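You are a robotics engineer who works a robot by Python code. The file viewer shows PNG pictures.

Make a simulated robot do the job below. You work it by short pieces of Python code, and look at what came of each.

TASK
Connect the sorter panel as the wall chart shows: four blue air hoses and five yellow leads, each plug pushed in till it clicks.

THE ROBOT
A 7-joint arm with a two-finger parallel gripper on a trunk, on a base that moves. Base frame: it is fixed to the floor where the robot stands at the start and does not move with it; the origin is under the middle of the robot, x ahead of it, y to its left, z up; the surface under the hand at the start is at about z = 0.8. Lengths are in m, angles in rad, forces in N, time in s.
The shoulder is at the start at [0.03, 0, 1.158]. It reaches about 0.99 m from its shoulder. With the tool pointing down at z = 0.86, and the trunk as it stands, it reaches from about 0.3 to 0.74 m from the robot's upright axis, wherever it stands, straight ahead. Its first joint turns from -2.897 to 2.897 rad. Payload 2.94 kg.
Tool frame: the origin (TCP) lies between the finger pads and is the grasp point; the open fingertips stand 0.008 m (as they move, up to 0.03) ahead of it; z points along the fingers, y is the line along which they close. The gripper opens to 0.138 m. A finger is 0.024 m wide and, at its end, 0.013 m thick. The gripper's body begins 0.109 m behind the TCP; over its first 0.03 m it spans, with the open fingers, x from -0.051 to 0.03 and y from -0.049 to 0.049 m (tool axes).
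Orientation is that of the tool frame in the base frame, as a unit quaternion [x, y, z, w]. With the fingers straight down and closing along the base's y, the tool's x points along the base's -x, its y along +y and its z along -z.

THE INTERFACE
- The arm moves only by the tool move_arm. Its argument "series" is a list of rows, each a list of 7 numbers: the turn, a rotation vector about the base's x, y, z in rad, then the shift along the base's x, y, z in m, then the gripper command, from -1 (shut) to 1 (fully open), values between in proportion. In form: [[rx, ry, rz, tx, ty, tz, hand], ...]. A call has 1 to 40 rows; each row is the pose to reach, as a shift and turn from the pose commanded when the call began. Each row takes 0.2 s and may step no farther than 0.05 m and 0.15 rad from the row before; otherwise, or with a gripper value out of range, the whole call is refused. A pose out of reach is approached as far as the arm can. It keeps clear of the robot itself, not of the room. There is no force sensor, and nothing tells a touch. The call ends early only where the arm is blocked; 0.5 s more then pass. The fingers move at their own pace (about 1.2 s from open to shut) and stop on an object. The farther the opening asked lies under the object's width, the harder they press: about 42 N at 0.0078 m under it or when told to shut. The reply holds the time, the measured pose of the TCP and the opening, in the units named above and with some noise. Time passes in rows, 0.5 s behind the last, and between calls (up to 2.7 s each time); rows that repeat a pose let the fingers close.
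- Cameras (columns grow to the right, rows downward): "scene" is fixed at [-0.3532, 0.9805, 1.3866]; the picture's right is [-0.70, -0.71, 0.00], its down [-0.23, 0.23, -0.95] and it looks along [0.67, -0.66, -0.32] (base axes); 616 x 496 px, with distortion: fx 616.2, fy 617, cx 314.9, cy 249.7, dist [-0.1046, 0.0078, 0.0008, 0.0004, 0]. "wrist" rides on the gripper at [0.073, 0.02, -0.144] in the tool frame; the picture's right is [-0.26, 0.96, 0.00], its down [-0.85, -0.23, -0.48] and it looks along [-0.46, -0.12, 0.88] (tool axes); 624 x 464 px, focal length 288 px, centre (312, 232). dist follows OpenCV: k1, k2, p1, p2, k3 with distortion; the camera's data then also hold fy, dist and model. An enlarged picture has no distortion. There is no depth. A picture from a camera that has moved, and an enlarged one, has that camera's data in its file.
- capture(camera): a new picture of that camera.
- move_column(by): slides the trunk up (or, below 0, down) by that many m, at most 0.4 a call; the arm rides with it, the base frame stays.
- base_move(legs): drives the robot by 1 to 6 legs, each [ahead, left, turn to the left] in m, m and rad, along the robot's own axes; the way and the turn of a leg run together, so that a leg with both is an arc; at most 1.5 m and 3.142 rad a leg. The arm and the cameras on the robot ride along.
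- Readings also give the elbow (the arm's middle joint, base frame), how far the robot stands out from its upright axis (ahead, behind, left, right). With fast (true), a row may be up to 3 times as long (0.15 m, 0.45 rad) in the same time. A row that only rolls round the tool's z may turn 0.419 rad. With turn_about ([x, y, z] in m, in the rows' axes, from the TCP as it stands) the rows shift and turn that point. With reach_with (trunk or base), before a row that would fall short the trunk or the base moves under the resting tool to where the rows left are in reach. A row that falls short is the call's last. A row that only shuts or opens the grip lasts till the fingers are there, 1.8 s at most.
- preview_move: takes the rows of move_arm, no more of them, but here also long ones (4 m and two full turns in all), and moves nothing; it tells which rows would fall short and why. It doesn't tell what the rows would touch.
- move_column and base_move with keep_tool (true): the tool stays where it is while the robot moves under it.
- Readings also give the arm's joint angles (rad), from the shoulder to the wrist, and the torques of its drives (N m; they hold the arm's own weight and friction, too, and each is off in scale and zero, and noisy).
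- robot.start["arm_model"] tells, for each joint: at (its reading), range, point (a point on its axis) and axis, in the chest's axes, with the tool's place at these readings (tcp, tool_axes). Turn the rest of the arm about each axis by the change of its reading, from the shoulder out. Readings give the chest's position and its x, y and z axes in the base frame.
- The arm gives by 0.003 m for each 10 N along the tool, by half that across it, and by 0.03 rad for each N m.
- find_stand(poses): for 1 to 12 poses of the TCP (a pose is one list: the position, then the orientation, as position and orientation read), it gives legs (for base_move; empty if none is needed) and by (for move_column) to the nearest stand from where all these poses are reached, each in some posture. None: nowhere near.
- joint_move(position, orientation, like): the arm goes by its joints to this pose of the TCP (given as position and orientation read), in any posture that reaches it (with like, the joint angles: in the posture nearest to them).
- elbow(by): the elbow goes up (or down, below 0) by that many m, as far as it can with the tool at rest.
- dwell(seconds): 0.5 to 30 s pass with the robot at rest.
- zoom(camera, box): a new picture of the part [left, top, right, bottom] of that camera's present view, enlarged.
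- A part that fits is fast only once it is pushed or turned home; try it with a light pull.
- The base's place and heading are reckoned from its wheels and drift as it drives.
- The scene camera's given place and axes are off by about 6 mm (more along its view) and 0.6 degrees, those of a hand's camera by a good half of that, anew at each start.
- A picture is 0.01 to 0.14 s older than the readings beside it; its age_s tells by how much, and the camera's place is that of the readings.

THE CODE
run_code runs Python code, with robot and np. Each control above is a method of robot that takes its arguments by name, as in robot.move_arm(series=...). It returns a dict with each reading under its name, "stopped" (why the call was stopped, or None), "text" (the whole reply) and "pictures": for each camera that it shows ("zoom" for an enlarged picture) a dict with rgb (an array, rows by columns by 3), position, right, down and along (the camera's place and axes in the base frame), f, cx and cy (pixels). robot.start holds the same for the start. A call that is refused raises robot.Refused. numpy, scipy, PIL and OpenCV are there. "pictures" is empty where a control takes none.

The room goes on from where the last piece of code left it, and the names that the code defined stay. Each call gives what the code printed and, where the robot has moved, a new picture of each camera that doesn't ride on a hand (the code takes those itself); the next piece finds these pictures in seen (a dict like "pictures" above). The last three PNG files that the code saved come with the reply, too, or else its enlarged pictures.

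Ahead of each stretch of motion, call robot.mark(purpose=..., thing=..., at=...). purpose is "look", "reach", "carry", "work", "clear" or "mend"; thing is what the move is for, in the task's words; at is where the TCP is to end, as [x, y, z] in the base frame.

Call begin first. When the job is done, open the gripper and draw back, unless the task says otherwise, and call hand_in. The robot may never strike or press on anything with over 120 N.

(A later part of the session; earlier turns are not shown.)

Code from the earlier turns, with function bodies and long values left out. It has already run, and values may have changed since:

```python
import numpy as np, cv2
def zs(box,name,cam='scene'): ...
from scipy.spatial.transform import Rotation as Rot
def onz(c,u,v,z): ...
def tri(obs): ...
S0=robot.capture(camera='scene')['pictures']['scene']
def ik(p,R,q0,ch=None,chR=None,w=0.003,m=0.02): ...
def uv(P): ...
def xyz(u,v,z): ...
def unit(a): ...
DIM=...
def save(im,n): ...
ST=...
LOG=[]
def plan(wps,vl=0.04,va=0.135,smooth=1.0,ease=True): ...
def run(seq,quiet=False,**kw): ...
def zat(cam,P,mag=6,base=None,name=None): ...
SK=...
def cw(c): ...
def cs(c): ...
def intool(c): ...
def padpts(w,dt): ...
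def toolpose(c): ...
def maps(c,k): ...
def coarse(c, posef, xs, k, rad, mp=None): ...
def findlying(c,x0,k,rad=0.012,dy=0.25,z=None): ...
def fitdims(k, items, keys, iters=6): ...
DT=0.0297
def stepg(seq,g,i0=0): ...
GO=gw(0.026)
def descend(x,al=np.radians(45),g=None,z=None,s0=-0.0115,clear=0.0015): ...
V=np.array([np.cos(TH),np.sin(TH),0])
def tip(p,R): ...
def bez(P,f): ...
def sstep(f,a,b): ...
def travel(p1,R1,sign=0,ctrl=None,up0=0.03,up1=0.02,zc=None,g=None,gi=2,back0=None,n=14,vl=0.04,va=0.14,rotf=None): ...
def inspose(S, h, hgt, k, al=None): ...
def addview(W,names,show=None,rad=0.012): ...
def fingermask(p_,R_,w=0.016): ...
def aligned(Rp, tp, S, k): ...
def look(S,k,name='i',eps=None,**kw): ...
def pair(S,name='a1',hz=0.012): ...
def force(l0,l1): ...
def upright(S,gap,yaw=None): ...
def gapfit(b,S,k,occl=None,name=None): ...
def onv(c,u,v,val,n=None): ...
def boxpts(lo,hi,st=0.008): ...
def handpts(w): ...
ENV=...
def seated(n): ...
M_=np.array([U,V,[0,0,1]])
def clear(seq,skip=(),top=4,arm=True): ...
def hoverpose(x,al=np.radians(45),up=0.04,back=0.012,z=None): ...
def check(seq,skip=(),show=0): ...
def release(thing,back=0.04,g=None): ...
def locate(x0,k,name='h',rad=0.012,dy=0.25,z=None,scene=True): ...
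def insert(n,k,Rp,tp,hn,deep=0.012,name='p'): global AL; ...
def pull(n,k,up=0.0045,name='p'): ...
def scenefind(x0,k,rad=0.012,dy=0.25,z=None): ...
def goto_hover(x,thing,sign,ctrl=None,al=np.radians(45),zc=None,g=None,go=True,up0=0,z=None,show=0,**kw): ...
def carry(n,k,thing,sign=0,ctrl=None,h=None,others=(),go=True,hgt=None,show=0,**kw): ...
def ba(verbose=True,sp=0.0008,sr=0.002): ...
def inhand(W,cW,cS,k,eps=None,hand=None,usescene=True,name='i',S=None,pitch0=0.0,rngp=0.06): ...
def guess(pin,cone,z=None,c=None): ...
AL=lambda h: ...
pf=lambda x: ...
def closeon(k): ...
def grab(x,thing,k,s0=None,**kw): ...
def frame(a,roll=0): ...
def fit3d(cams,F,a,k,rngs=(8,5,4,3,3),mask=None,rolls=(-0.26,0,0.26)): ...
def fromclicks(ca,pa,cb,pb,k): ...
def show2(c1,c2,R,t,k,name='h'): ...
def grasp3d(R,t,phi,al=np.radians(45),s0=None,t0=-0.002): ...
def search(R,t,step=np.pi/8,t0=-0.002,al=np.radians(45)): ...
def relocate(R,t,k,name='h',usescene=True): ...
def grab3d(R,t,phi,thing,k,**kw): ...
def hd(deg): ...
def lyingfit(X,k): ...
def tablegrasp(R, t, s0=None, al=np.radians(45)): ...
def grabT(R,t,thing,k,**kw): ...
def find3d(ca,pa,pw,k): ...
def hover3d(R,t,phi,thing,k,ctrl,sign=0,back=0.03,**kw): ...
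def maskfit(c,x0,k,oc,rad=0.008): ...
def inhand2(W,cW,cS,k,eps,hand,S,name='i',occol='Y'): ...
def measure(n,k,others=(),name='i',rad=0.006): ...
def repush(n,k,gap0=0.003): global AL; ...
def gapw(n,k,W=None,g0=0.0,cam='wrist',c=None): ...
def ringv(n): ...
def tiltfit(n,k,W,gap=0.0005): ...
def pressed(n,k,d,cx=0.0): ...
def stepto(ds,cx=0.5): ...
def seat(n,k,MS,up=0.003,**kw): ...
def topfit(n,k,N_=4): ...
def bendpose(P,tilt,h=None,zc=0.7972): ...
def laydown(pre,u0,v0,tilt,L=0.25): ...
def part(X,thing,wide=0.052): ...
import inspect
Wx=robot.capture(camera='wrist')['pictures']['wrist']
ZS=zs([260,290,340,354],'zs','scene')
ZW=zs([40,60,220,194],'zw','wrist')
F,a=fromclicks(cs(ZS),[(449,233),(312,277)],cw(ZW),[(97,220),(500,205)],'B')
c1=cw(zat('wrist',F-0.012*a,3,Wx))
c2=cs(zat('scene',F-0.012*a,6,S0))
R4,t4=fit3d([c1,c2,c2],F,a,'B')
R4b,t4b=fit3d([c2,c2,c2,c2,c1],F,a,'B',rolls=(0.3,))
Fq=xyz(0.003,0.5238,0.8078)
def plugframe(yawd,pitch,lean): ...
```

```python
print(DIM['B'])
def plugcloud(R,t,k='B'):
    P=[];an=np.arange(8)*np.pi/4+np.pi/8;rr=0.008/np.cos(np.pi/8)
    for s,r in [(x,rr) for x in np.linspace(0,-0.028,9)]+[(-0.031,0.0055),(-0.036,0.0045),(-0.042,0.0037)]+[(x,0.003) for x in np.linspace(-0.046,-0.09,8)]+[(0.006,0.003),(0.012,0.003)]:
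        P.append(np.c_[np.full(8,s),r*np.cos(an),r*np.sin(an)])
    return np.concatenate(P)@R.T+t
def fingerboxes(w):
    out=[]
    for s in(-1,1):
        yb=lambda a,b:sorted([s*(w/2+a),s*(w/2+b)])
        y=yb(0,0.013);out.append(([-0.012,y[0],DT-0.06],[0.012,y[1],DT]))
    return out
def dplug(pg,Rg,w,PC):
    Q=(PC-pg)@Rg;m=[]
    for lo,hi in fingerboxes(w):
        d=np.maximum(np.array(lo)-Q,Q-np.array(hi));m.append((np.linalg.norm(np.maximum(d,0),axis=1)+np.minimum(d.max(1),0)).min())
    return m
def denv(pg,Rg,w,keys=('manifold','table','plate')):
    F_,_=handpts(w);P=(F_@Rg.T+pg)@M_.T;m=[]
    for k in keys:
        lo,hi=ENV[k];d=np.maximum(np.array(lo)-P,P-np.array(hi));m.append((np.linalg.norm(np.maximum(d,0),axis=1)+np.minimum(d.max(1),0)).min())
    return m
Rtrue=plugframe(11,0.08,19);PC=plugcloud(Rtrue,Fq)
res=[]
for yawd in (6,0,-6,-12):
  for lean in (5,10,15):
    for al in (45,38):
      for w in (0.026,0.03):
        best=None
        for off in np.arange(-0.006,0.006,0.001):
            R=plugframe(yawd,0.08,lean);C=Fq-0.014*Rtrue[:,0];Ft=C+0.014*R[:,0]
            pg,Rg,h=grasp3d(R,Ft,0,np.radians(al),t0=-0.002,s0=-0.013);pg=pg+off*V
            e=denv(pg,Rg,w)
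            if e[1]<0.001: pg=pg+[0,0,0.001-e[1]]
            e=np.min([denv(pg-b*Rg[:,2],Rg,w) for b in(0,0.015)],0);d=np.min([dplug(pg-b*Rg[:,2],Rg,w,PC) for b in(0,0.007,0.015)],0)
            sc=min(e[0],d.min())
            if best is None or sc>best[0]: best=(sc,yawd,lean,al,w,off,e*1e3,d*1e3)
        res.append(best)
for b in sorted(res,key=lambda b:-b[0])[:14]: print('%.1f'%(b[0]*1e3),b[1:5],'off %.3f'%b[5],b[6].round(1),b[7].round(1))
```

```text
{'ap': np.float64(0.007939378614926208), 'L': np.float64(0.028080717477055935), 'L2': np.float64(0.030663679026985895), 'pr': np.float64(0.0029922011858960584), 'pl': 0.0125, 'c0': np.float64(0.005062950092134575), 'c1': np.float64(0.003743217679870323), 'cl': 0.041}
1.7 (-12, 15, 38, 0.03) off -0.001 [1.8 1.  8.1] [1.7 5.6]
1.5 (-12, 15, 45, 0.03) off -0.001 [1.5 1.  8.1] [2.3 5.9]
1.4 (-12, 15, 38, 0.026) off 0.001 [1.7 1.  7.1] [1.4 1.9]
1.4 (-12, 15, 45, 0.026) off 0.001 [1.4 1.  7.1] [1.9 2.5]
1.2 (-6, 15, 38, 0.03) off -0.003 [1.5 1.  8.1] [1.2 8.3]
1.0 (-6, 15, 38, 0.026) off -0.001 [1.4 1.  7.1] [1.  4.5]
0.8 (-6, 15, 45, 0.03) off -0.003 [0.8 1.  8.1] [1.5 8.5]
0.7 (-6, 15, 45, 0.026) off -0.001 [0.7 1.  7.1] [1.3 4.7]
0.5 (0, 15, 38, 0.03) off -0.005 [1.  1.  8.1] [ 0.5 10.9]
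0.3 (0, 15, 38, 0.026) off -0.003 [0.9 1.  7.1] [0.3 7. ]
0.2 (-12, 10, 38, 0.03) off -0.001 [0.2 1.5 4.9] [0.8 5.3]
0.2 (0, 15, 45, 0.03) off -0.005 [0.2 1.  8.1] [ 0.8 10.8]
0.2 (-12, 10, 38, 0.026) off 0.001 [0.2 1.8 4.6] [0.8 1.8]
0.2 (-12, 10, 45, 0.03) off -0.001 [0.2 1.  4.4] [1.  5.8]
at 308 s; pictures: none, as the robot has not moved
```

```python
ZS2=cs(zs([200,250,340,362],'zs','scene'));CW=cw(Wx)
def poly(pts,n=200):
    pts=np.array(pts,float);d=np.r_[0,np.cumsum(np.linalg.norm(np.diff(pts,axis=0),axis=1))];s=np.linspace(0,d[-1],n)
    return np.c_[np.interp(s,d,pts[:,0]),np.interp(s,d,pts[:,1])]
wp=poly([(183,118),(240,113),(320,110),(400,107),(470,99),(540,84),(585,77),(606,84),(608,100),(585,130),(540,175),(490,218),(445,260),(410,285),(370,294),(345,288),(333,260)],400)
sp=[(449,336),(400,356),(330,378),(270,398),(225,416),(197,436),(232,398),(243,362),(235,315),(220,260),(213,210),(225,168),(245,160),(268,180),(277,225)]
last=0;HP=[]
for s in sp:
    es=[tri([(ZS2,*s),(CW,*w)]) for w in wp[last:last+130]];e=np.array([x[1][0] for x in es]);i=int(np.argmin(e+np.arange(len(e))*1e-5));last+=i;HP.append(es[i][0]);print(s,wp[last].round(),uv(es[i][0]).round(3),'%.4f'%e[i])
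res=[]
for sh in (0.01,0.015,0.02):
 for yawd in (6,0,-6):
  for lean in (10,17):
        best=None;w=0.026
        for off in np.arange(-0.006,0.006,0.001):
            R=plugframe(yawd,0.08,lean);C=Fq+(sh-0.014)*Rtrue[:,0]
            pg,Rg,h=grasp3d(R,C,0,np.radians(45),t0=-0.002,s0=0);pg=pg+off*V
            e=denv(pg,Rg,w)
            if e[1]<0.002: pg=pg+[0,0,0.002-e[1]]
            e=np.min([denv(pg-b*Rg[:,2],Rg,w) for b in(0,0.015)],0);d=np.min([dplug(pg-b*Rg[:,2],Rg,w,PC) for b in(0,0.007,0.015)],0)
            sc=min(e[0],d.min())
            if best is None or sc>best[0]: best=(sc,sh,yawd,lean,w,off,e*1e3,d*1e3)
        res.append(best)
for b in sorted(res,key=lambda b:-b[0])[:14]: print('%.1f'%(b[0]*1e3),b[1:5],'off %.3f'%b[5],b[6].round(1),b[7].round(1))
```

```text
(449, 336) [187. 118.] [0.044 0.529 0.813] 0.0000
(400, 356) [254. 112.] [0.076 0.535 0.814] 0.0000
(330, 378) [350. 109.] [0.125 0.541 0.821] 0.0000
(270, 398) [447. 102.] [0.172 0.54  0.831] 0.0000
(225, 416) [597.  81.] [0.224 0.525 0.849] 0.0000
(197, 436) [597.  81.] [0.234 0.533 0.843] 0.0011
(232, 398) [607.  93.] [0.222 0.523 0.857] 0.0002
(243, 362) [587. 128.] [0.211 0.525 0.869] 0.0001
(235, 315) [535. 180.] [0.195 0.541 0.881] 0.0000
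(220, 260) [476. 231.] [0.175 0.565 0.893] 0.0001
(213, 210) [435. 267.] [0.155 0.583 0.905] 0.0001
(225, 168) [381. 292.] [0.124 0.6   0.911] 0.0000
(245, 160) [369. 294.] [0.116 0.595 0.912] 0.0011
(268, 180) [341. 279.] [0.102 0.593 0.899] 0.0000
(277, 225) [333. 260.] [0.101 0.588 0.883] 0.0050
3.0 (0.02, -6, 17, 0.026) off 0.001 [3.  2.  9.4] [3.6 4.2]
2.9 (0.02, 6, 17, 0.026) off -0.003 [3.  2.  9.9] [2.9 6.6]
2.8 (0.015, -6, 17, 0.026) off 0.000 [3.1 2.  9.4] [2.8 4. ]
2.7 (0.02, 0, 17, 0.026) off -0.002 [3.4 2.  9.8] [2.7 6.3]
2.3 (0.015, 0, 17, 0.026) off -0.002 [2.4 2.  9.6] [2.3 5.8]
2.1 (0.01, -6, 17, 0.026) off 0.000 [2.1 2.  9.4] [2.4 3.9]
2.0 (0.015, 6, 17, 0.026) off -0.004 [2.  2.  9.9] [2.  7.5]
1.7 (0.02, -6, 10, 0.026) off 0.001 [1.7 2.  5. ] [1.9 5.2]
1.4 (0.01, 0, 17, 0.026) off -0.002 [1.4 2.  9.4] [2.4 6. ]
1.2 (0.02, 0, 10, 0.026) off -0.002 [2.  2.  5.5] [1.2 7.3]
1.1 (0.015, -6, 10, 0.026) off 0.000 [1.7 2.  5. ] [1.1 4.8]
1.1 (0.01, 6, 17, 0.026) off -0.004 [1.1 2.  9.6] [1.7 7.6]
1.0 (0.02, 6, 10, 0.026) off -0.003 [1.  2.  5.5] [1.3 7.5]
0.9 (0.015, 0, 10, 0.026) off -0.002 [1.  2.  5.4] [0.9 6.4]
at 308 s; pictures: zs.png
```

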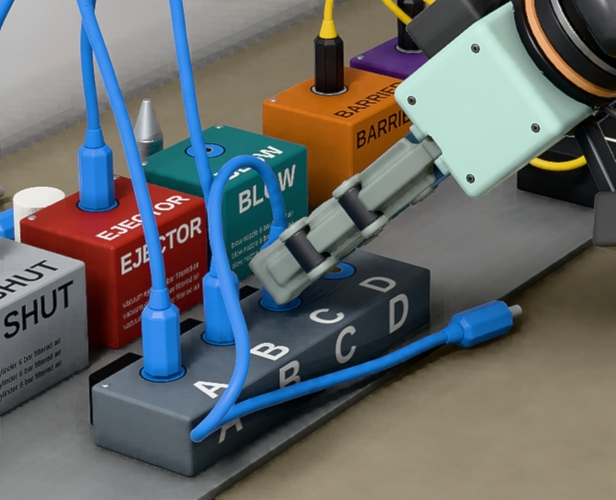

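```python
def pinchpose(Fq,Rt,sh=0.016,yawd=-3,lean=17,off=-0.001,w=0.026):
    R=plugframe(yawd,0.08,lean);C=Fq+(sh-0.014)*Rt[:,0]
    pg,Rg,h=grasp3d(R,C,0,np.radians(45),t0=-0.002,s0=0);pg=pg+off*V
    e=denv(pg,Rg,w)
    if e[1]<0.002: pg=pg+[0,0,0.002-e[1]]
    return pg,Rg
pg,Rg=pinchpose(Fq,Rtrue);ph=pg-0.032*Rg[:,2]
p,R=ST['p'],ST['R'];d=-R[:,2]
sv=dict(p=ST['p'],R=ST['R'],g=ST['g'])
ST['p']=p+0.012*d;ST['g']=GO
seq=travel(ph,Rg,0,ctrl=[tip(p,R)+0.06*d,tip(ph,Rg)-0.04*Rg[:,2]],back0=0.018*d,up1=0,vl=0.03)
ST.update(sv)
seq=[(p,R,GO),(p+0.004*d,R,GO),(p+0.012*d,R,GO)]+seq
ok=check(seq,show=3)
HPa=np.array(HP);HPd=np.concatenate([np.linspace(HPa[i],HPa[i+1],6) for i in range(len(HPa)-1)])
def hosedist(seq,H):
    o=[]
    for p_,R_,g_ in seq:
        F_,B_=handpts(max((g_+1)/2*0.138,0.016));A=np.concatenate([F_,B_])@R_.T+p_
        o.append(np.linalg.norm(A[:,None]-H[None],axis=2).min())
    return (np.array(o)*1e3).round()
print(hosedist(seq,HPd[6:]))
```

```text
20 rows; max ik err mm 0.05 max dq 0.17 end q [-0.92  1.01 -0.24  1.81 -0.9   0.71 -0.15]
[[-1.294   1.247  -0.8866  2.2039 -0.3279 -0.836   1.1918  0.001 ]
 [-1.3362  1.2075 -0.9129  2.264  -0.3474 -0.8297  1.1749  0.0021]
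 [-1.4824  1.1766 -0.9985  2.272  -0.5131 -0.5919  1.0794  0.0084]
 [-1.5203  1.1281 -0.9815  2.214  -0.7822 -0.3189  0.9954  0.0156]
 [-1.3436  0.9692 -0.7303  2.1236 -1.0411  0.0698  0.8026  0.049 ]
 [-1.0861  0.9224 -0.4198  1.9944 -0.9787  0.4328  0.3165  0.0275]
 [-0.9366  0.9942 -0.257   1.8341 -0.9017  0.6812 -0.1019  0.0126]]
clear: finger-plugC 2.5@1, finger-plugB 6.1@0, finger-manifold 10.1@0, finger-table 25.4@19
every row is in reach
[10. 10. 12. 12. 18. 24. 29. 35. 42. 47. 48. 46. 45. 44. 45. 47. 50. 49. 46. 45.]
at 308 s; pictures: scene
```

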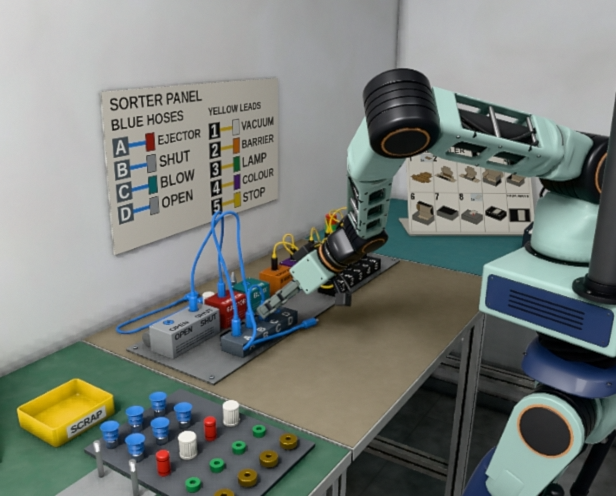

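```python
m=clear(seq[6:]);
if m>0.005:
    robot.mark(purpose='clear',thing='plug in socket C',at=[float(v) for v in seq[2][0]])
    run(seq[:1],quiet=True)
    robot.mark(purpose='reach',thing='blue hose C, second plug',at=[float(v) for v in pg])
    run(seq[1:])
    R4c,t4c=relocate(Rtrue,Fq,'B');print(uv(t4c),uv(R4c[:,0]),uv(R4c[:,2]))
```

```text
clear: finger-manifold 13.4@13, finger-plugC 24.9@0, finger-table 25.4@13, finger-plugB 31.3@0
t 312.9 pos [0.4855 0.1585 0.8606] err mm [1.6387 1.8003 0.5421] rot mrad [ 0.7566  3.9471 -4.9075] w 0.0256 
 q [-0.876  0.997 -0.185  1.81  -0.946  0.744 -0.119] tq [-0.21, -14.68, -3.23, -4.62, -0.4, 0.81, 0.07] chest [ 0.0005 -0.001   1.2069]
cam-derived err [ 1.5258  1.1201 -0.032 ]
shift mm [-0.7807  1.5658  0.1168] turn [ 0.0485 -0.0421 -0.0097] score 1.65
[0.0022 0.5254 0.8079] [-0.9759 -0.2139 -0.0437] [ 0.0395 -0.3698  0.9283]
at 313 s; pictures: scene, w.png, h.png
```

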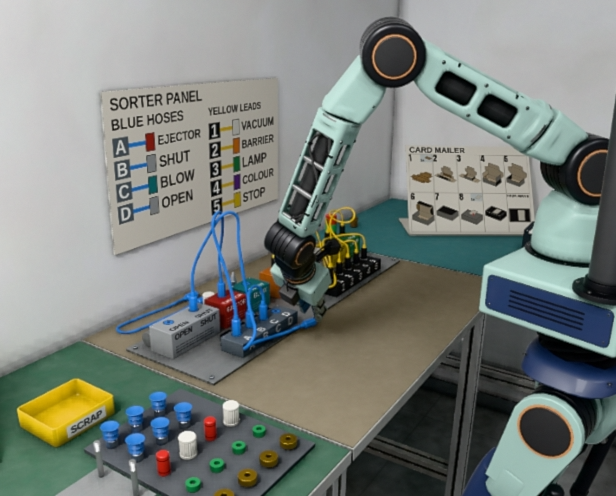

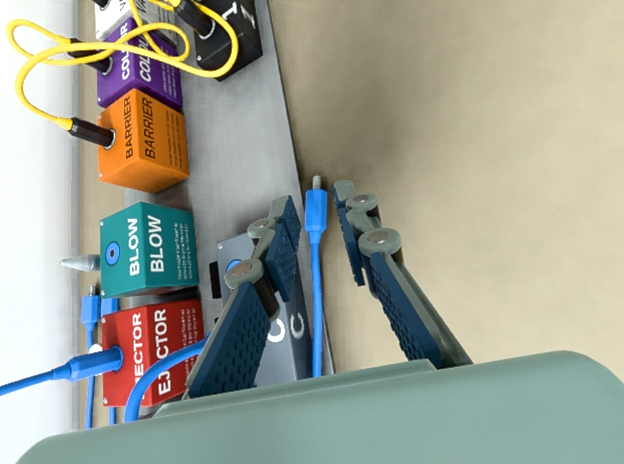

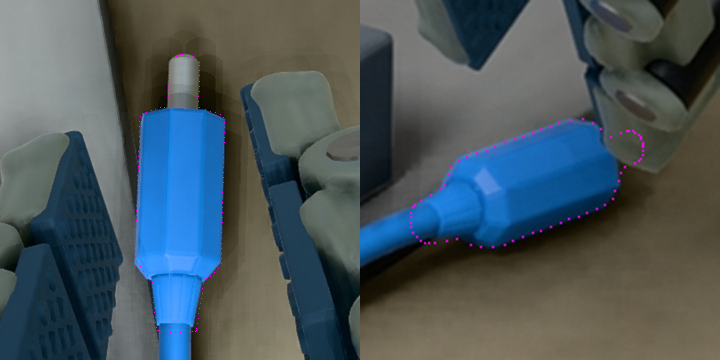

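```python
Wx=robot.capture(camera='wrist')['pictures']['wrist'];cz=cw(zs([200,190,340,380],'zw','wrist'))
E=np.concatenate([np.linspace(xyz(0.0215,0.5535,z),xyz(0.12,0.5535,z),30) for z in(0.8336,0.803)]+[np.linspace(xyz(0.0215,0.5535,0.8336),xyz(0.0215,0.62,0.8336),20)])
img=cz['rgb'].copy();D=E-cz['position'];x=cz['cx']+cz['f']*(D@cz['right'])/(D@cz['along']);y=cz['cy']+cz['f']*(D@cz['down'])/(D@cz['along'])
for a_,b_ in zip(x,y): cv2.circle(img,(int(a_),int(b_)),1,(255,0,255),-1)
save(img,'zw')
PC=plugcloud(R4c,t4c);res=[]
for sh in (0.016,0.02):
 for yawd in (3,-3,-8):
  for lean in (17,22):
    best=None
    for off in np.arange(-0.005,0.005,0.0005):
        pg,Rg=pinchpose(t4c,R4c,sh,yawd,lean,off);w=0.026
        e=np.min([denv(pg-b*Rg[:,2],Rg,w) for b in(0,0.015)],0);d=np.min([dplug(pg-b*Rg[:,2],Rg,w,PC) for b in(0,0.007,0.015)],0);sc=min(e[0],d.min())
        if best is None or sc>best[0]: best=(sc,sh,yawd,lean,w,off,e*1e3,d*1e3,uv(tip(pg,Rg)))
    res.append(best)
for b in sorted(res,key=lambda b:-b[0]): print('%.1f'%(b[0]*1e3),b[1:5],'off %.4f'%b[5],b[6].round(1),b[7].round(1),b[8])
```

```text
4.1 (0.02, -8, 22, 0.026) off 0.0005 [ 4.2  2.  12.6] [4.3 4.1] [-0.0039  0.5239  0.8169]
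3.8 (0.02, 3, 22, 0.026) off -0.0025 [ 3.8  2.  12.7] [4.  5.5] [-0.0037  0.5208  0.8169]
3.6 (0.02, -3, 22, 0.026) off -0.0015 [ 3.9  2.  12.6] [3.6 5.3] [-0.0038  0.5218  0.8169]
3.6 (0.016, -8, 22, 0.026) off -0.0000 [ 3.9  2.  12.6] [3.8 3.6] [0.     0.5242 0.8169]
3.1 (0.016, -3, 22, 0.026) off -0.0020 [ 3.6  2.  12.6] [3.1 5.3] [0.0001 0.5222 0.8169]
2.8 (0.016, 3, 22, 0.026) off -0.0040 [ 3.1  2.  12.7] [2.8 6.9] [0.0002 0.5202 0.8169]
2.6 (0.02, -8, 17, 0.026) off 0.0005 [3.  2.  9.4] [2.6 5.1] [-0.0039  0.524   0.815 ]
2.5 (0.02, 3, 17, 0.026) off -0.0025 [2.5 2.  9.5] [2.7 6.5] [-0.0038  0.521   0.815 ]
2.3 (0.02, -3, 17, 0.026) off -0.0015 [2.7 2.  9.5] [2.3 6.3] [-0.0038  0.522   0.815 ]
2.2 (0.016, -8, 17, 0.026) off 0.0005 [2.2 2.  9.4] [2.6 3.8] [0.     0.5249 0.815 ]
1.9 (0.016, -3, 17, 0.026) off -0.0015 [1.9 2.  9.4] [2.1 5.5] [0.0001 0.5229 0.815 ]
1.3 (0.016, 3, 17, 0.026) off -0.0035 [1.3 2.  9.5] [1.8 7.2] [0.0001 0.5208 0.815 ]
at 313 s; pictures: zw.png
```

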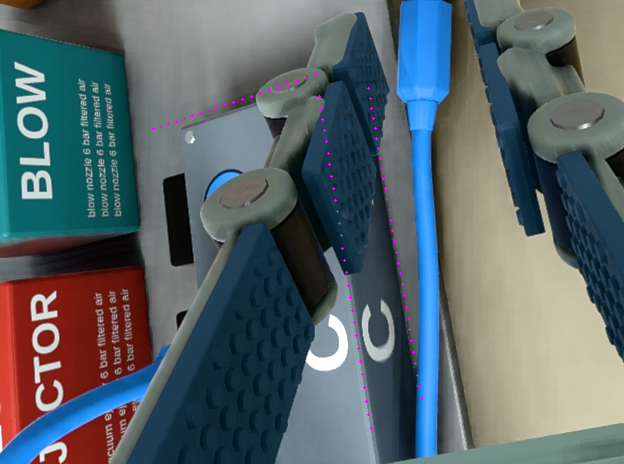

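```python
err=xyz(0.0015,0.0011,0)
wps=[]
pg,Rg=pinchpose(t4c,R4c,0.017,-6,20,-0.0005);wps+=[(pg-0.014*Rg[:,2]-err,Rg,GO),(pg-err,Rg,GO)]
for sh,yawd,lean,off in [(0.016,-6,13,-0.003),(0.014,-5,8,-0.008),(0.012,-3,5,-0.015),(0.012,-3,4,-0.023)]:
    pg,Rg=pinchpose(t4c,R4c,sh,yawd,lean,off);wps.append((pg-err,Rg,GO))
seq=stepg(plan(wps,vl=0.007,va=0.06,smooth=0.4),GO)
for p_,R_,g_ in seq: print(uv(tip(p_+err,R_)).round(4),(np.array(denv(p_+err,R_,0.026))*1e3).round(1),(np.array(dplug(p_+err,R_,0.026,PC))*1e3).round(1))
```

```text
[0.0204 0.5159 0.8364] [11.3 23.3 31.9] [15.2 21.7]
[0.0156 0.5172 0.8326] [ 9.7 19.  28.1] [11.7 17.9]
[0.0109 0.5184 0.8287] [ 8.6 14.8 24.3] [ 8.7 14.6]
[0.0064 0.52   0.8245] [ 8.2 10.4 20.1] [ 7.  10.4]
[0.0025 0.5219 0.82  ] [ 4.9  5.9 15.3] [3.5 6.7]
[-0.0004  0.5231  0.8163] [ 3.4  2.5 11.3] [2.9 5. ]
[-0.0004  0.5225  0.8147] [3.5 1.9 9.1] [1.1 6.1]
[0.0001 0.5213 0.8135] [4.1 2.  7.5] [-0.7  7.8]
[0.0012 0.519  0.8122] [5.8 2.  5.8] [-2.6 10.5]
[0.0026 0.5151 0.8109] [8.8 2.  4.1] [-5.4 14.6]
[0.0038 0.5092 0.8101] [13.9  2.1  3.7] [-6.3 20.6]
[0.004  0.5047 0.81  ] [18.4  2.3  7.6] [-5.  25.2]
[0.004  0.5027 0.81  ] [20.4  2.4  9.5] [-6.3 27.2]
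at 313 s; pictures: none, as the robot has not moved
```

```python
robot.mark(purpose='work',thing='draw the hose plug away from the manifold',at=[float(v) for v in seq[-1][0]])
run(seq)
W=robot.capture(camera='wrist')['pictures']['wrist'];save(W['rgb'],'w');ZS=zs([270,290,350,354],'zs','scene');ZW=zs([260,150,400,300],'zw','wrist')
```

```text
t 315.9 pos [0.4858 0.1401 0.8391] err mm [5.3167 3.3611 6.5491] rot mrad [ -2.3881 -19.4501   5.7064] w 0.0264 
 q [-0.731  1.058 -0.086  1.7   -0.869  0.841 -0.4  ] tq [0.35, -9.52, 0.88, 2.02, 1.37, 0.26, -0.2] chest [ 0.0001 -0.0011  1.2069]
at 316 s; pictures: scene, w.png, zs.png, zw.png
```

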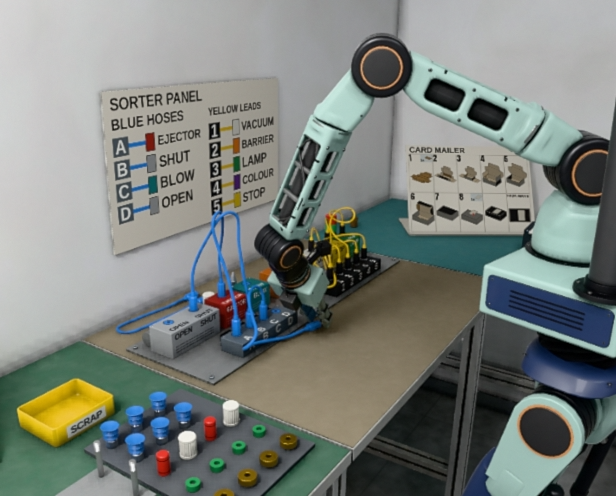

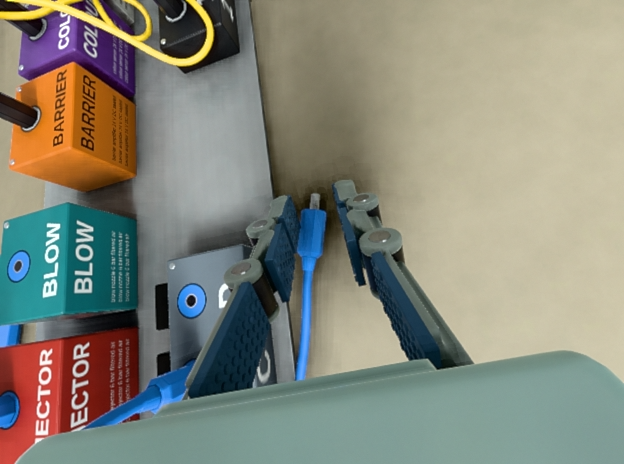

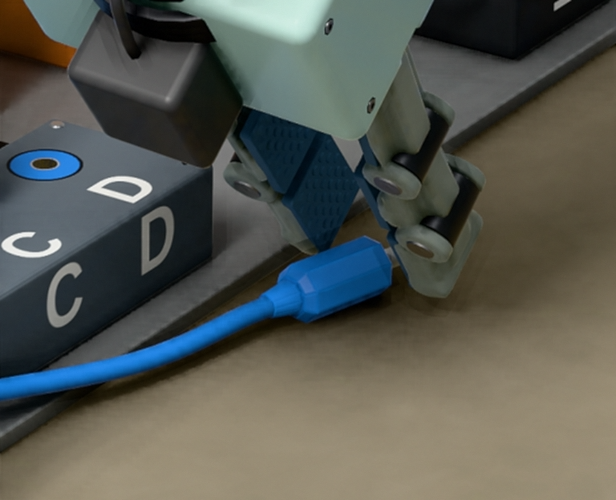

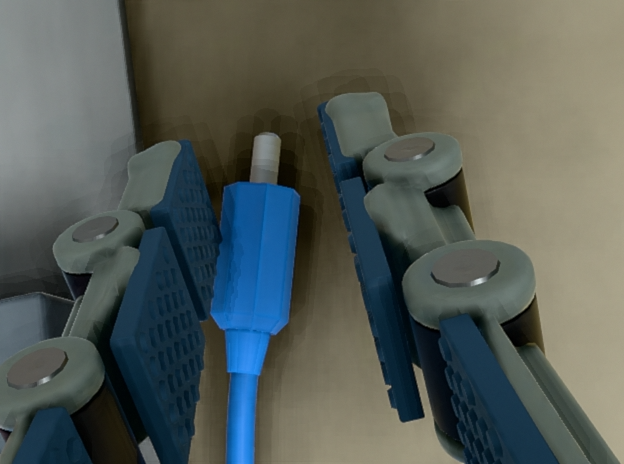

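```python
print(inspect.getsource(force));print(len(LOG))
print('force',force(LOG[-2],LOG[-1]))
F,a=fromclicks(cs(ZS),[(408,250),(268,305)],cw(ZW),[(267,134),(244,373)],'B')
c1=cw(zat('wrist',F-0.012*a,4,W));c2=cs(zat('scene',F-0.012*a,6,S0))
R4d,t4d=fit3d([c1,c2,c2],F,a,'B');show2(c1,c2,R4d,t4d,'B');print(uv(R4d[:,2]))
p_,R_=toolpose(W);print('tip',uv(tip(p_,R_)),'cmd',uv(tip(ST['p'],ST['R'])),np.array(denv(p_,R_,0.0264))*1e3,np.array(dplug(p_,R_,0.0264,plugcloud(R4d,t4d)))*1e3)
clear([(p_,R_,GO)],top=6)
```

```text
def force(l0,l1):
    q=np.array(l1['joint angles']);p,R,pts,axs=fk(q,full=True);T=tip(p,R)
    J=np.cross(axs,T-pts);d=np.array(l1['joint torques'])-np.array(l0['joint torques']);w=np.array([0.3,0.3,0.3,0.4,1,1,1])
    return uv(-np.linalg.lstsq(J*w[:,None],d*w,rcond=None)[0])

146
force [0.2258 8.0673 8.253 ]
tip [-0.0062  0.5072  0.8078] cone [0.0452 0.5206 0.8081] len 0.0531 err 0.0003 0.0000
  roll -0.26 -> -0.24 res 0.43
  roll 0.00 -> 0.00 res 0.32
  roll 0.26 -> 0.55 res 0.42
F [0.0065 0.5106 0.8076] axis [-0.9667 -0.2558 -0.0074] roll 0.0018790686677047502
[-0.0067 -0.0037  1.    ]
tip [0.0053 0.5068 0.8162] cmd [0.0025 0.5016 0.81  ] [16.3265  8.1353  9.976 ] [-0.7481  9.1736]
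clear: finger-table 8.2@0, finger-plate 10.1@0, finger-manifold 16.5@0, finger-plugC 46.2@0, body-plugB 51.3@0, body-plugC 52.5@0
at 316 s; pictures: h.png
```

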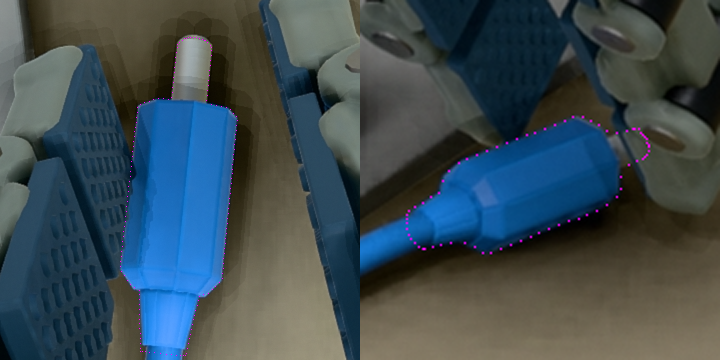

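```python
PC=plugcloud(R4d,t4d);res=[]
def finalpose(Fq,Rt,yawd,lean,off,w=0.026,cl=0.0018):
    R=plugframe(yawd,0.0,lean);C=Fq-0.014*Rt[:,0]
    pg,Rg,h=grasp3d(R,C,0,np.radians(45),t0=-0.001,s0=0);pg=pg+off*V
    e=denv(pg,Rg,w)
    if e[1]<cl: pg=pg+[0,0,cl-e[1]]
    return pg,Rg
for yawd in (10,5,0,-4):
  for lean in (2,5):
    best=None
    for off in np.arange(-0.004,0.004,0.0005):
        pg,Rg=finalpose(t4d,R4d,yawd,lean,off);w=0.026
        e=np.array(denv(pg,Rg,w));d=np.array(dplug(pg,Rg,w,PC));sc=min(e[0],d.min())
        if best is None or sc>best[0]: best=(sc,yawd,lean,off,e*1e3,d*1e3,uv(tip(pg,Rg)))
    res.append(best)
for b in sorted(res,key=lambda b:-b[0]): print('%.1f'%(b[0]*1e3),b[1:3],'off %.4f'%b[3],b[4].round(1),b[5].round(1),b[6])
```

```text
3.6 (5, 5) off 0.0010 [4.6 1.8 2. ] [3.6 3.7] [0.0201 0.5151 0.8105]
3.3 (5, 2) off 0.0010 [ 3.3  1.8 -0.4] [3.6 3.6] [0.0201 0.5152 0.8092]
3.0 (0, 5) off 0.0015 [6.1 1.8 2. ] [3.1 3. ] [0.0201 0.5156 0.8105]
2.9 (10, 5) off -0.0005 [2.9 1.8 2.2] [3.3 5.5] [0.0201 0.5136 0.8105]
2.8 (0, 2) off 0.0015 [ 5.9  1.8 -0.4] [3.1 2.8] [0.0201 0.5157 0.8092]
2.3 (-4, 5) off 0.0015 [8.  1.8 2.1] [2.3 2.6] [0.0201 0.5156 0.8105]
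2.2 (-4, 2) off 0.0015 [ 7.1  1.8 -0.4] [2.3 2.2] [0.0201 0.5157 0.8092]
2.2 (10, 2) off -0.0015 [ 2.2  1.8 -0.4] [2.3 6.3] [0.0201 0.5127 0.8092]
at 316 s; pictures: none, as the robot has not moved
```

```python
pg,Rg=finalpose(t4d,R4d,5,5,0.0007,cl=0.0013)
Rm=ST['R'];w1=(xyz(0.007,0.5115,0.8165)-DT*Rm[:,2],Rm,GO);w2=(pg+xyz(-0.002,-0.0003,0.004),Rg,GO)
seq=stepg(plan([w1,w2,(pg-xyz(0.0005,0.0003,0),Rg,GO)],vl=0.007,va=0.06,smooth=0.3),GO)
for p_,R_,g_ in seq: print(uv(tip(p_,R_)).round(4),(np.array(denv(p_,R_,0.026))*1e3).round(1),(np.array(dplug(p_,R_,0.026,PC))*1e3).round(1))
robot.mark(purpose='reach',thing='blue hose C, second plug',at=[float(v) for v in pg])
run(seq)
R4e,t4e=relocate(R4d,t4d,'B',usescene=False);print(uv(t4e),uv(R4e[:,0]),uv(R4e[:,2]))
W=robot.capture(camera='wrist')['pictures']['wrist'];p_,R_=toolpose(W);print('tip rel plug',R4e.T@(tip(p_,R_)-t4e)*1e3)
```

```text
[0.0035 0.5037 0.8114] [19.3  3.8  8.9] [-3.3 12.1]
[0.0054 0.508  0.8142] [15.   6.7  7.4] [-0.2  7.8]
[0.0077 0.5114 0.8161] [11.3  8.4  8.1] [2.4 5. ]
[0.0108 0.5126 0.8156] [9.2 7.7 7.5] [3.  4.5]
[0.0141 0.5135 0.8149] [7.4 6.6 6.7] [3.2 4.2]
[0.0172 0.5143 0.8139] [5.7 5.3 5.4] [3.4 4.1]
[0.019  0.5145 0.8115] [5.2 2.8 3. ] [3.2 4.1]
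[0.0196 0.5145 0.81  ] [5.2 1.3 1.5] [3.  4.3]
t 317.8 pos [0.4914 0.1603 0.8319] err mm [0.2931 1.5066 0.9598] rot mrad [-4.499  -0.8918 -3.0876] w 0.0255 
 q [-0.737  1.18  -0.058  1.461 -0.745  1.065 -0.414] tq [-0.03, -16.2, -2.0, -5.66, -0.54, 0.86, 0.05] chest [ 0.0006 -0.001   1.2069]
cam-derived err [ 1.9331  0.8221 -0.3577]
shift mm [ 1.3948  0.2258 -0.7002] turn [ 0.3    -0.0035 -0.0392] score 1.31
[0.0079 0.5109 0.8069] [-0.9559 -0.2934 -0.0099] [ 0.0781 -0.2867  0.9548]
tip rel plug [-14.1993   1.1188   2.5168]
at 318 s; pictures: scene, w.png, h.png
```

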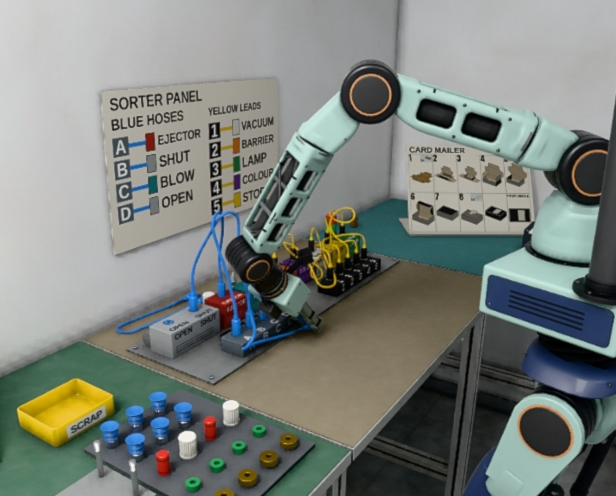

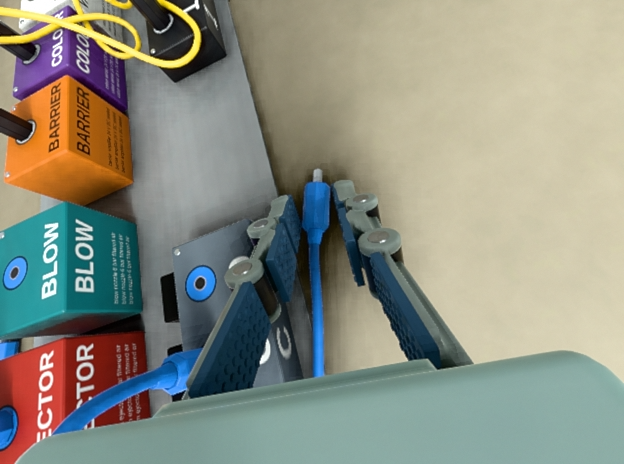

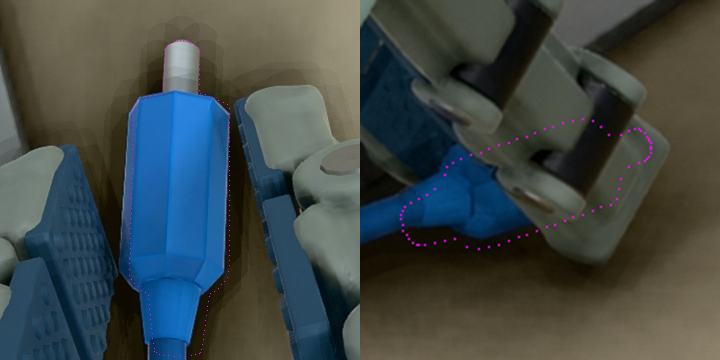

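```python
Rpl=plugframe(5,0,5);tpl=tip(p_,R_)+0.0142*Rpl[:,0]-0.0026*Rpl[:,2]
ST['hand']=(ST['R'].T@Rpl,R_.T@(tpl-p_))
closeon('B');save(ST['gimg'],'g')
for hh in (0,10,20):
    carry('BLOW','B','blue hose plug to BLOW',0,ctrl=[xyz(-0.01,0.50,0.93),xyz(-0.02,0.63,0.98)],h=hd(hh),others=[],go=False,show=4)
```

```text
grip width 0.0164 cam-derived err [ 2.0863  0.6567 -0.06  ]
roll 1.79
19 rows; max ik err mm 0.02 max dq 0.12 end q [-0.76  0.96 -0.59  1.91 -0.5  -0.49  0.9 ]
[[-0.7378  1.1362 -0.0608  1.503  -0.7465  1.0518 -0.403   0.0045]
 [-0.8009  0.8406 -0.1991  1.8388 -0.8191  0.7456 -0.0068  0.0147]
 [-0.8771  0.7049 -0.4192  1.9895 -0.9053  0.3807  0.4207  0.0191]
 [-0.9432  0.7678 -0.6682  2.0026 -0.7844 -0.0574  0.7132  0.0165]
 [-0.7856  0.9008 -0.6133  1.9343 -0.5528 -0.4229  0.8778  0.0059]]
clear: finger-manifold 10.2@0, finger-table 15.6@0, finger-plate 15.9@0, finger-plugC 27.4@0
every row is in reach
roll 1.62
18 rows; max ik err mm 0.02 max dq 0.12 end q [-0.52  0.9  -0.39  1.9  -0.65 -0.54  0.7 ]
[[-0.7372  1.1341 -0.0606  1.5054 -0.7469  1.05   -0.4035  0.0047]
 [-0.7814  0.8065 -0.1976  1.8725 -0.8325  0.6947 -0.0252  0.0156]
 [-0.825   0.6647 -0.4205  2.0215 -0.9098  0.2683  0.3498  0.0208]
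 [-0.7473  0.716  -0.5321  2.0078 -0.7652 -0.1825  0.5398  0.0062]
 [-0.5248  0.8782 -0.3981  1.9071 -0.6599 -0.517   0.6962  0.004 ]]
clear: finger-manifold 10.2@0, finger-table 16.0@0, finger-plate 16.3@0, finger-nozzle 26.4@17
every row is in reach
roll 1.44
17 rows; max ik err mm 0.02 max dq 0.12 end q [-0.16  0.87 -0.05  1.85 -0.85 -0.46  0.49]
[[-0.7364  1.1317 -0.0602  1.5079 -0.7472  1.0481 -0.4043  0.005 ]
 [-0.7491  0.7699 -0.1888  1.9018 -0.8379  0.6439 -0.0627  0.0157]
 [-0.6964  0.6192 -0.3486  2.0336 -0.866   0.179   0.1954  0.0119]
 [-0.3517  0.675  -0.173   1.9707 -0.8295 -0.2156  0.3532  0.0195]
 [-0.1579  0.8681 -0.0455  1.8518 -0.8495 -0.4621  0.4864  0.0017]]
clear: finger-manifold 10.2@0, finger-table 16.5@0, finger-plate 16.7@0, finger-nozzle 24.5@16
every row is in reach
at 319 s; pictures: scene, g.png
```

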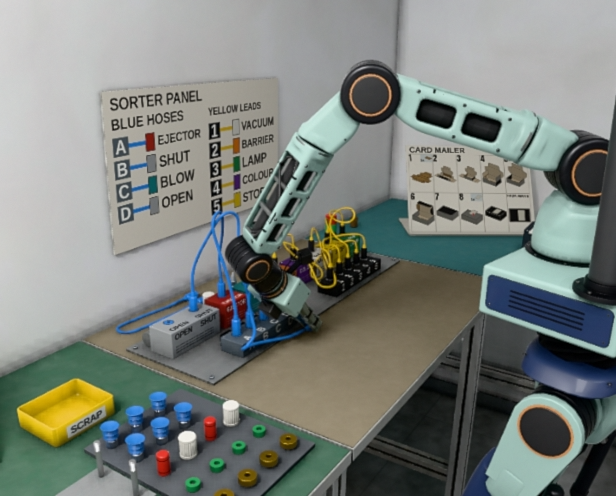

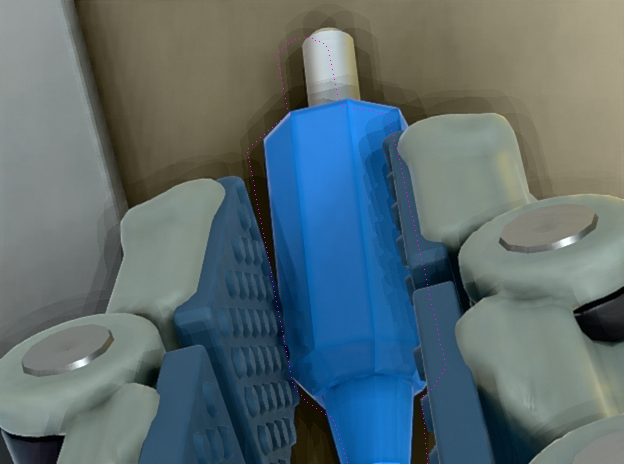

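```python
MS=carry('BLOW','B','blue hose plug to BLOW',0,ctrl=[xyz(-0.01,0.50,0.93),xyz(-0.02,0.63,0.98)],h=hd(10),others=[])
```

```text
roll 1.62
18 rows; max ik err mm 0.02 max dq 0.12 end q [-0.52  0.9  -0.39  1.9  -0.65 -0.54  0.7 ]
clear: finger-manifold 10.2@0, finger-table 16.0@0, finger-plate 16.3@0, finger-nozzle 26.4@17
every row is in reach
t 322.6 pos [0.6587 0.1646 0.9189] err mm [ 1.9412 -0.7889  2.7685] rot mrad [-3.3349 -0.9485 -0.1873] w 0.0159 
 q [-0.55   0.909 -0.436  1.89  -0.674 -0.546  0.75 ] tq [0.81, -15.06, -3.94, -7.57, 0.42, -0.63, 0.14] chest [ 0.0005 -0.0011  1.2073]
cam-derived err [1.6054 1.6025 2.4156] [-4.777   0.9665  1.4085]
BLOW [0.2278 1.4516] 0.0096 0.03 0.90 True
eps [ 0.1101 -0.896  -0.2036 -0.6091  0.1354 -0.8713]
in-hand change [ 1.5  0.  -1.5  0.   0. ] [  0.9311  -0.4223  -0.7723   2.3044 -34.2132]
tip-socket (u,v,z) mm [1.6797 2.1609 8.9963] tilt (u,v) mrad [29.1039 -6.0092]
at 323 s; pictures: scene, w.png, i.png
```

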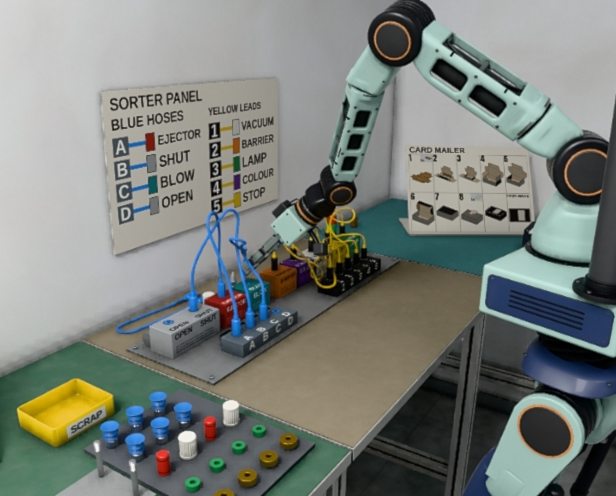

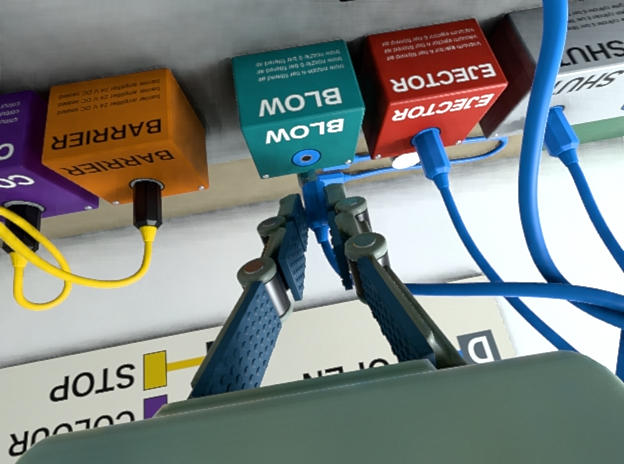

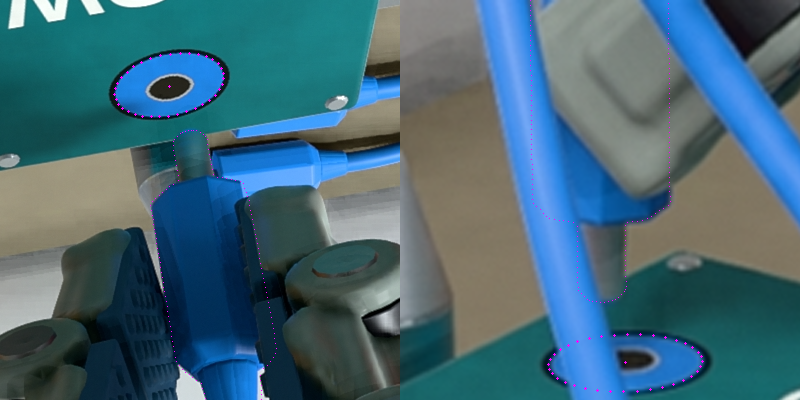

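```python
seat('BLOW','B',MS)
ZS=zs([170,195,320,316],'zs','scene')
```

```text
cam-derived err [ 0.7308  2.0957 14.9905] [ 14.0117 -20.1473   3.6328]
push force [0.3861 8.5051 8.3539] tool above seat mm 3.0 w 0.0159
cam-derived err [ 1.6364  1.886  -1.4733] [3.9819 2.1053 2.3415]
pull force [ 0.915   4.5025 -4.7471] tool above seat mm 1.5
gap pushed -0.60 pulled 0.05
at 326 s; pictures: scene, p.png, zs.png
```

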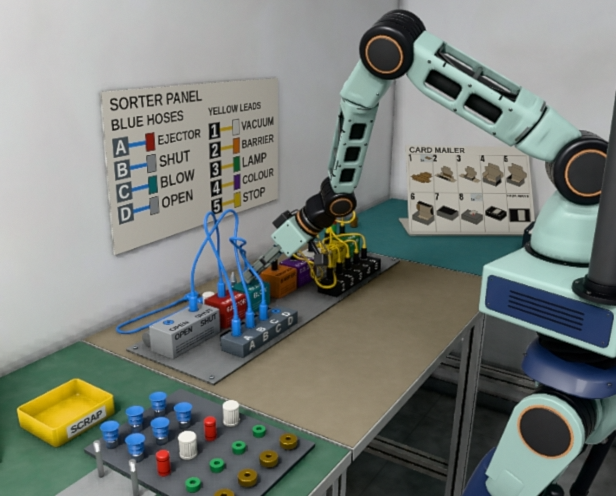

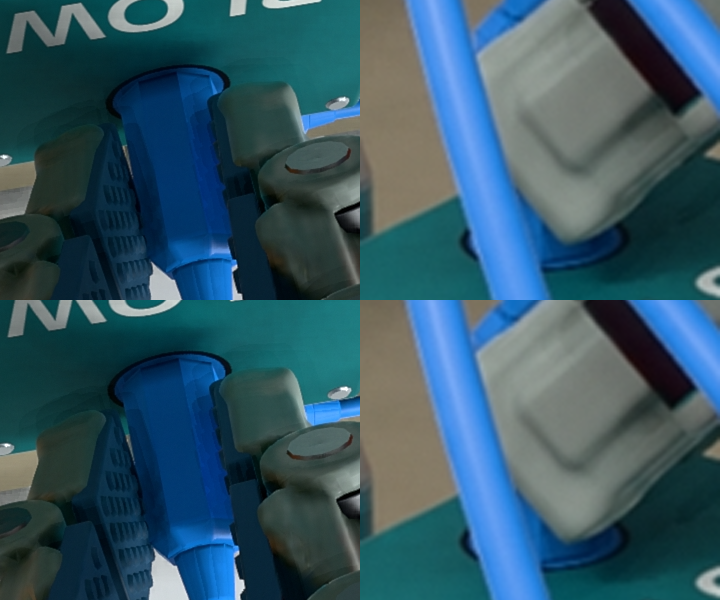

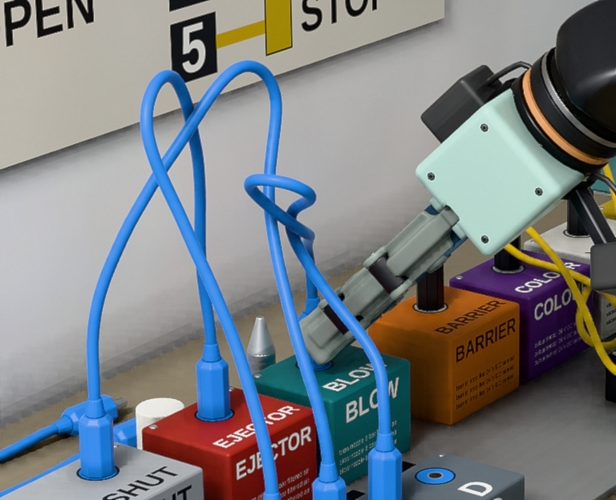

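```python
seated('BLOW')
for k_ in ['table','wall','plate','rearB','tower','nozzle','cap','cyl','tray']: print(k_,ENV[k_])
r=ST['r'];print([k for k in r.keys()]);print(r['text'][:900])
ZA=cs(zs([170,195,320,316],'za','scene'));ZH=cs(zs([80,280,200,376],'zh','scene'));ZT=cs(zs([0,300,245,496],'zt','scene'))
Wx=robot.capture(camera='wrist')['pictures']['wrist']
```

```text
table ([-1.2, 0.24, 0.7], [1.0, 0.88, 0.798])
wall ([-2, 0.891, 0], [2, 1, 3])
plate ([-0.475, 0.538, 0.79], [0.316, 0.77, 0.802])
rearB ([-0.021, 0.659, 0.8], [0.293, 0.72, 0.8587])
tower ([-0.442, 0.72, 0.8], [-0.41, 0.752, 0.915])
nozzle ([0.003, 0.724, 0.8], [0.022, 0.745, 0.882])
cap ([0.085, 0.72, 0.8], [0.113, 0.752, 0.856])
cyl ([0.16, 0.72, 0.8], [0.29, 0.755, 0.835])
tray ([0.37, 0.2, 0.8], [0.7, 0.5, 0.87])
['stopped', 'text', 't', 'position', 'orientation', 'width', 'joint angles', 'joint torques', 'elbow', "joints allow a turn about the tool's z of", 'trunk travel left (down, up)', 'robot x, y, heading', 'stands out', 'chest position', 'chest axes', 'pictures']
t: 325.8
position: [0.6573, 0.1664, 0.8953]
orientation: [-0.191, 0.903, 0.07, 0.377]
width: 0.0159
joint angles: [-0.581, 0.972, -0.466, 1.885, -0.613, -0.592, 0.723]
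joint torques: [0.5, -16.12, -5.39, -6.39, 0.72, -0.72, 0.02]
elbow: [0.302, 0.1591, 1.3844]
joints allow a turn about the tool's z of: [5.411, -5.061]
trunk travel left (down, up): [-0.428, 0.025]
robot x, y, heading: [-0.0, -0.0011, 0.001]
stands out: [0.691, 0.283, 0.283, 0.283]
chest position: [0.0007, -0.0001, 1.2072]
chest axes: [[1.0, 0.0001, -0.0006], [-0.0001, 1.0, -0.0003], [0.0006, 0.0003, 1.0]]
at 326 s; pictures: za.png, zh.png, zt.png
```

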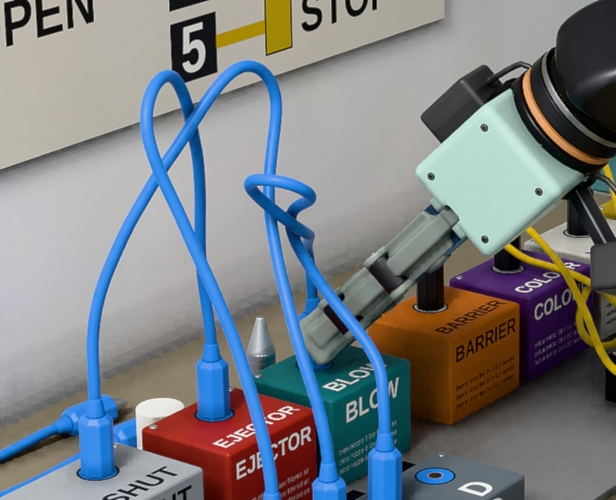

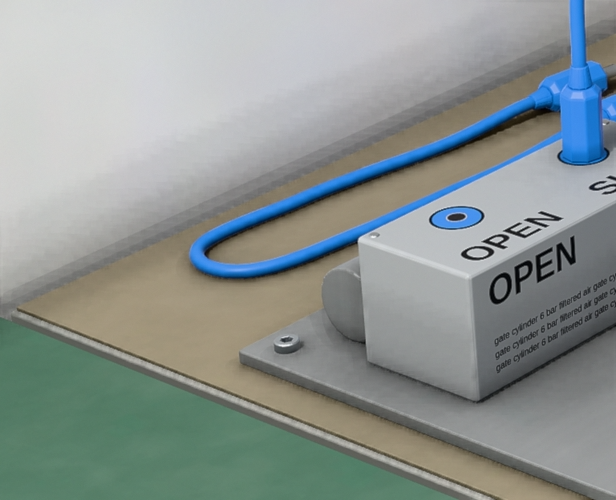

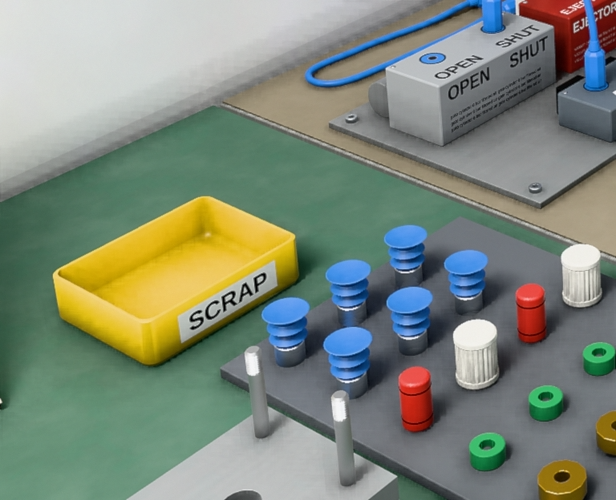

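```python
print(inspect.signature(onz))
def oz(c,x,y,z): 
    d=c['along']+(x-c['cx'])/c['f']*c['right']+(y-c['cy'])/c['f']*c['down'];return c['position']+d*(z-c['position'][2])/d[2]
print('H3');H3=[oz(ZH,x,y,0.8007) for x,y in[(530,102),(470,133),(400,162),(330,187),(270,210),(230,227),(205,241),(196,255),(203,265),(225,270),(260,269),(300,258),(345,240),(420,203),(500,165),(555,138)]]
for P in H3: print(uv(P).round(4))
print('table edge',uv(oz(ZH,20,312,0.7975)),uv(oz(ZH,470,497,0.7975)))
print('plate corners',uv(oz(ZT,330,124,0.802)),uv(oz(ZT,540,202,0.802)))
print('board',[uv(oz(ZT,x,y,0.805)).round(3) for x,y in[(460,218),(222,366),(614,270)]])
print('fittings',[uv(oz(ZT,x,y,0.805)).round(3) for x,y in[(405,278),(465,303),(581,300),(530,335)]])
print('scrap',[uv(oz(ZT,x,y,0.80)).round(3) for x,y in[(298,275),(150,363),(58,318)]])
# arches on their vertical planes
def onplane(c,x,y,P0,P1):
    d=c['along']+(x-c['cx'])/c['f']*c['right']+(y-c['cy'])/c['f']*c['down'];n=np.cross(P1-P0,[0,0,1]);return c['position']+d*((P0-c['position'])@n)/(d@n)
HB=[onplane(ZA,x,y,SK['B'],SK['SHUT']) for x,y in[(95,400),(98,300),(120,240),(160,170),(200,110),(240,67),(270,85),(274,150),(270,215),(290,320),(320,420)]]
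HA=[onplane(ZA,x,y,SK['A'],SK['EJECTOR']) for x,y in[(211,345),(202,270),(198,180),(188,110),(167,75),(147,110),(160,175),(200,260),(240,360),(268,470)]]
print('B',np.array([uv(P) for P in HB]).round(3));print('A',np.array([uv(P) for P in HA]).round(3))
```

```text
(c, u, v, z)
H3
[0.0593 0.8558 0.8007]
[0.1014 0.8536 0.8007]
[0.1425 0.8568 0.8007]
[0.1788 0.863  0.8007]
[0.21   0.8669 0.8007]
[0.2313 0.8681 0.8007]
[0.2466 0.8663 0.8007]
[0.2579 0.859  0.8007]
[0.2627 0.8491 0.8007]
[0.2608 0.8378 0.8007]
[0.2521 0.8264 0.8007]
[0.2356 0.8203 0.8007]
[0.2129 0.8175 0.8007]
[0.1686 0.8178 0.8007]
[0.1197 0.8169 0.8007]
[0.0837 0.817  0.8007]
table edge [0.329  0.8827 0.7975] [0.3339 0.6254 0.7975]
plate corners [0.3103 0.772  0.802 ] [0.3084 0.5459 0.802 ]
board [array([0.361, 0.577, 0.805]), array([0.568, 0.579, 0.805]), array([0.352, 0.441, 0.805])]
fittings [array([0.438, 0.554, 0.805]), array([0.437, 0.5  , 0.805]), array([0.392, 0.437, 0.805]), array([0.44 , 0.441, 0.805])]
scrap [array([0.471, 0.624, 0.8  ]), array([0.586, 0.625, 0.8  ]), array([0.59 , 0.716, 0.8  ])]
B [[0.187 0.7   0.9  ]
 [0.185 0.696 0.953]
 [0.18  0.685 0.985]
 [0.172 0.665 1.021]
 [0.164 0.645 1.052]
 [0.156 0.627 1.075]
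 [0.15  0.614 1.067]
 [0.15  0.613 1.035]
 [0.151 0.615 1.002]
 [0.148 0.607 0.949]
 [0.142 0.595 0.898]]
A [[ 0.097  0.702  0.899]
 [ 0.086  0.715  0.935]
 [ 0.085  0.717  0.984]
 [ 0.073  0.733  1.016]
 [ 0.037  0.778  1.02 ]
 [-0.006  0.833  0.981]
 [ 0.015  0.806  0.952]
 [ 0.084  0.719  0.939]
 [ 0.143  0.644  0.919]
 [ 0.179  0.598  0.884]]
at 326 s; pictures: none, as the robot has not moved
```

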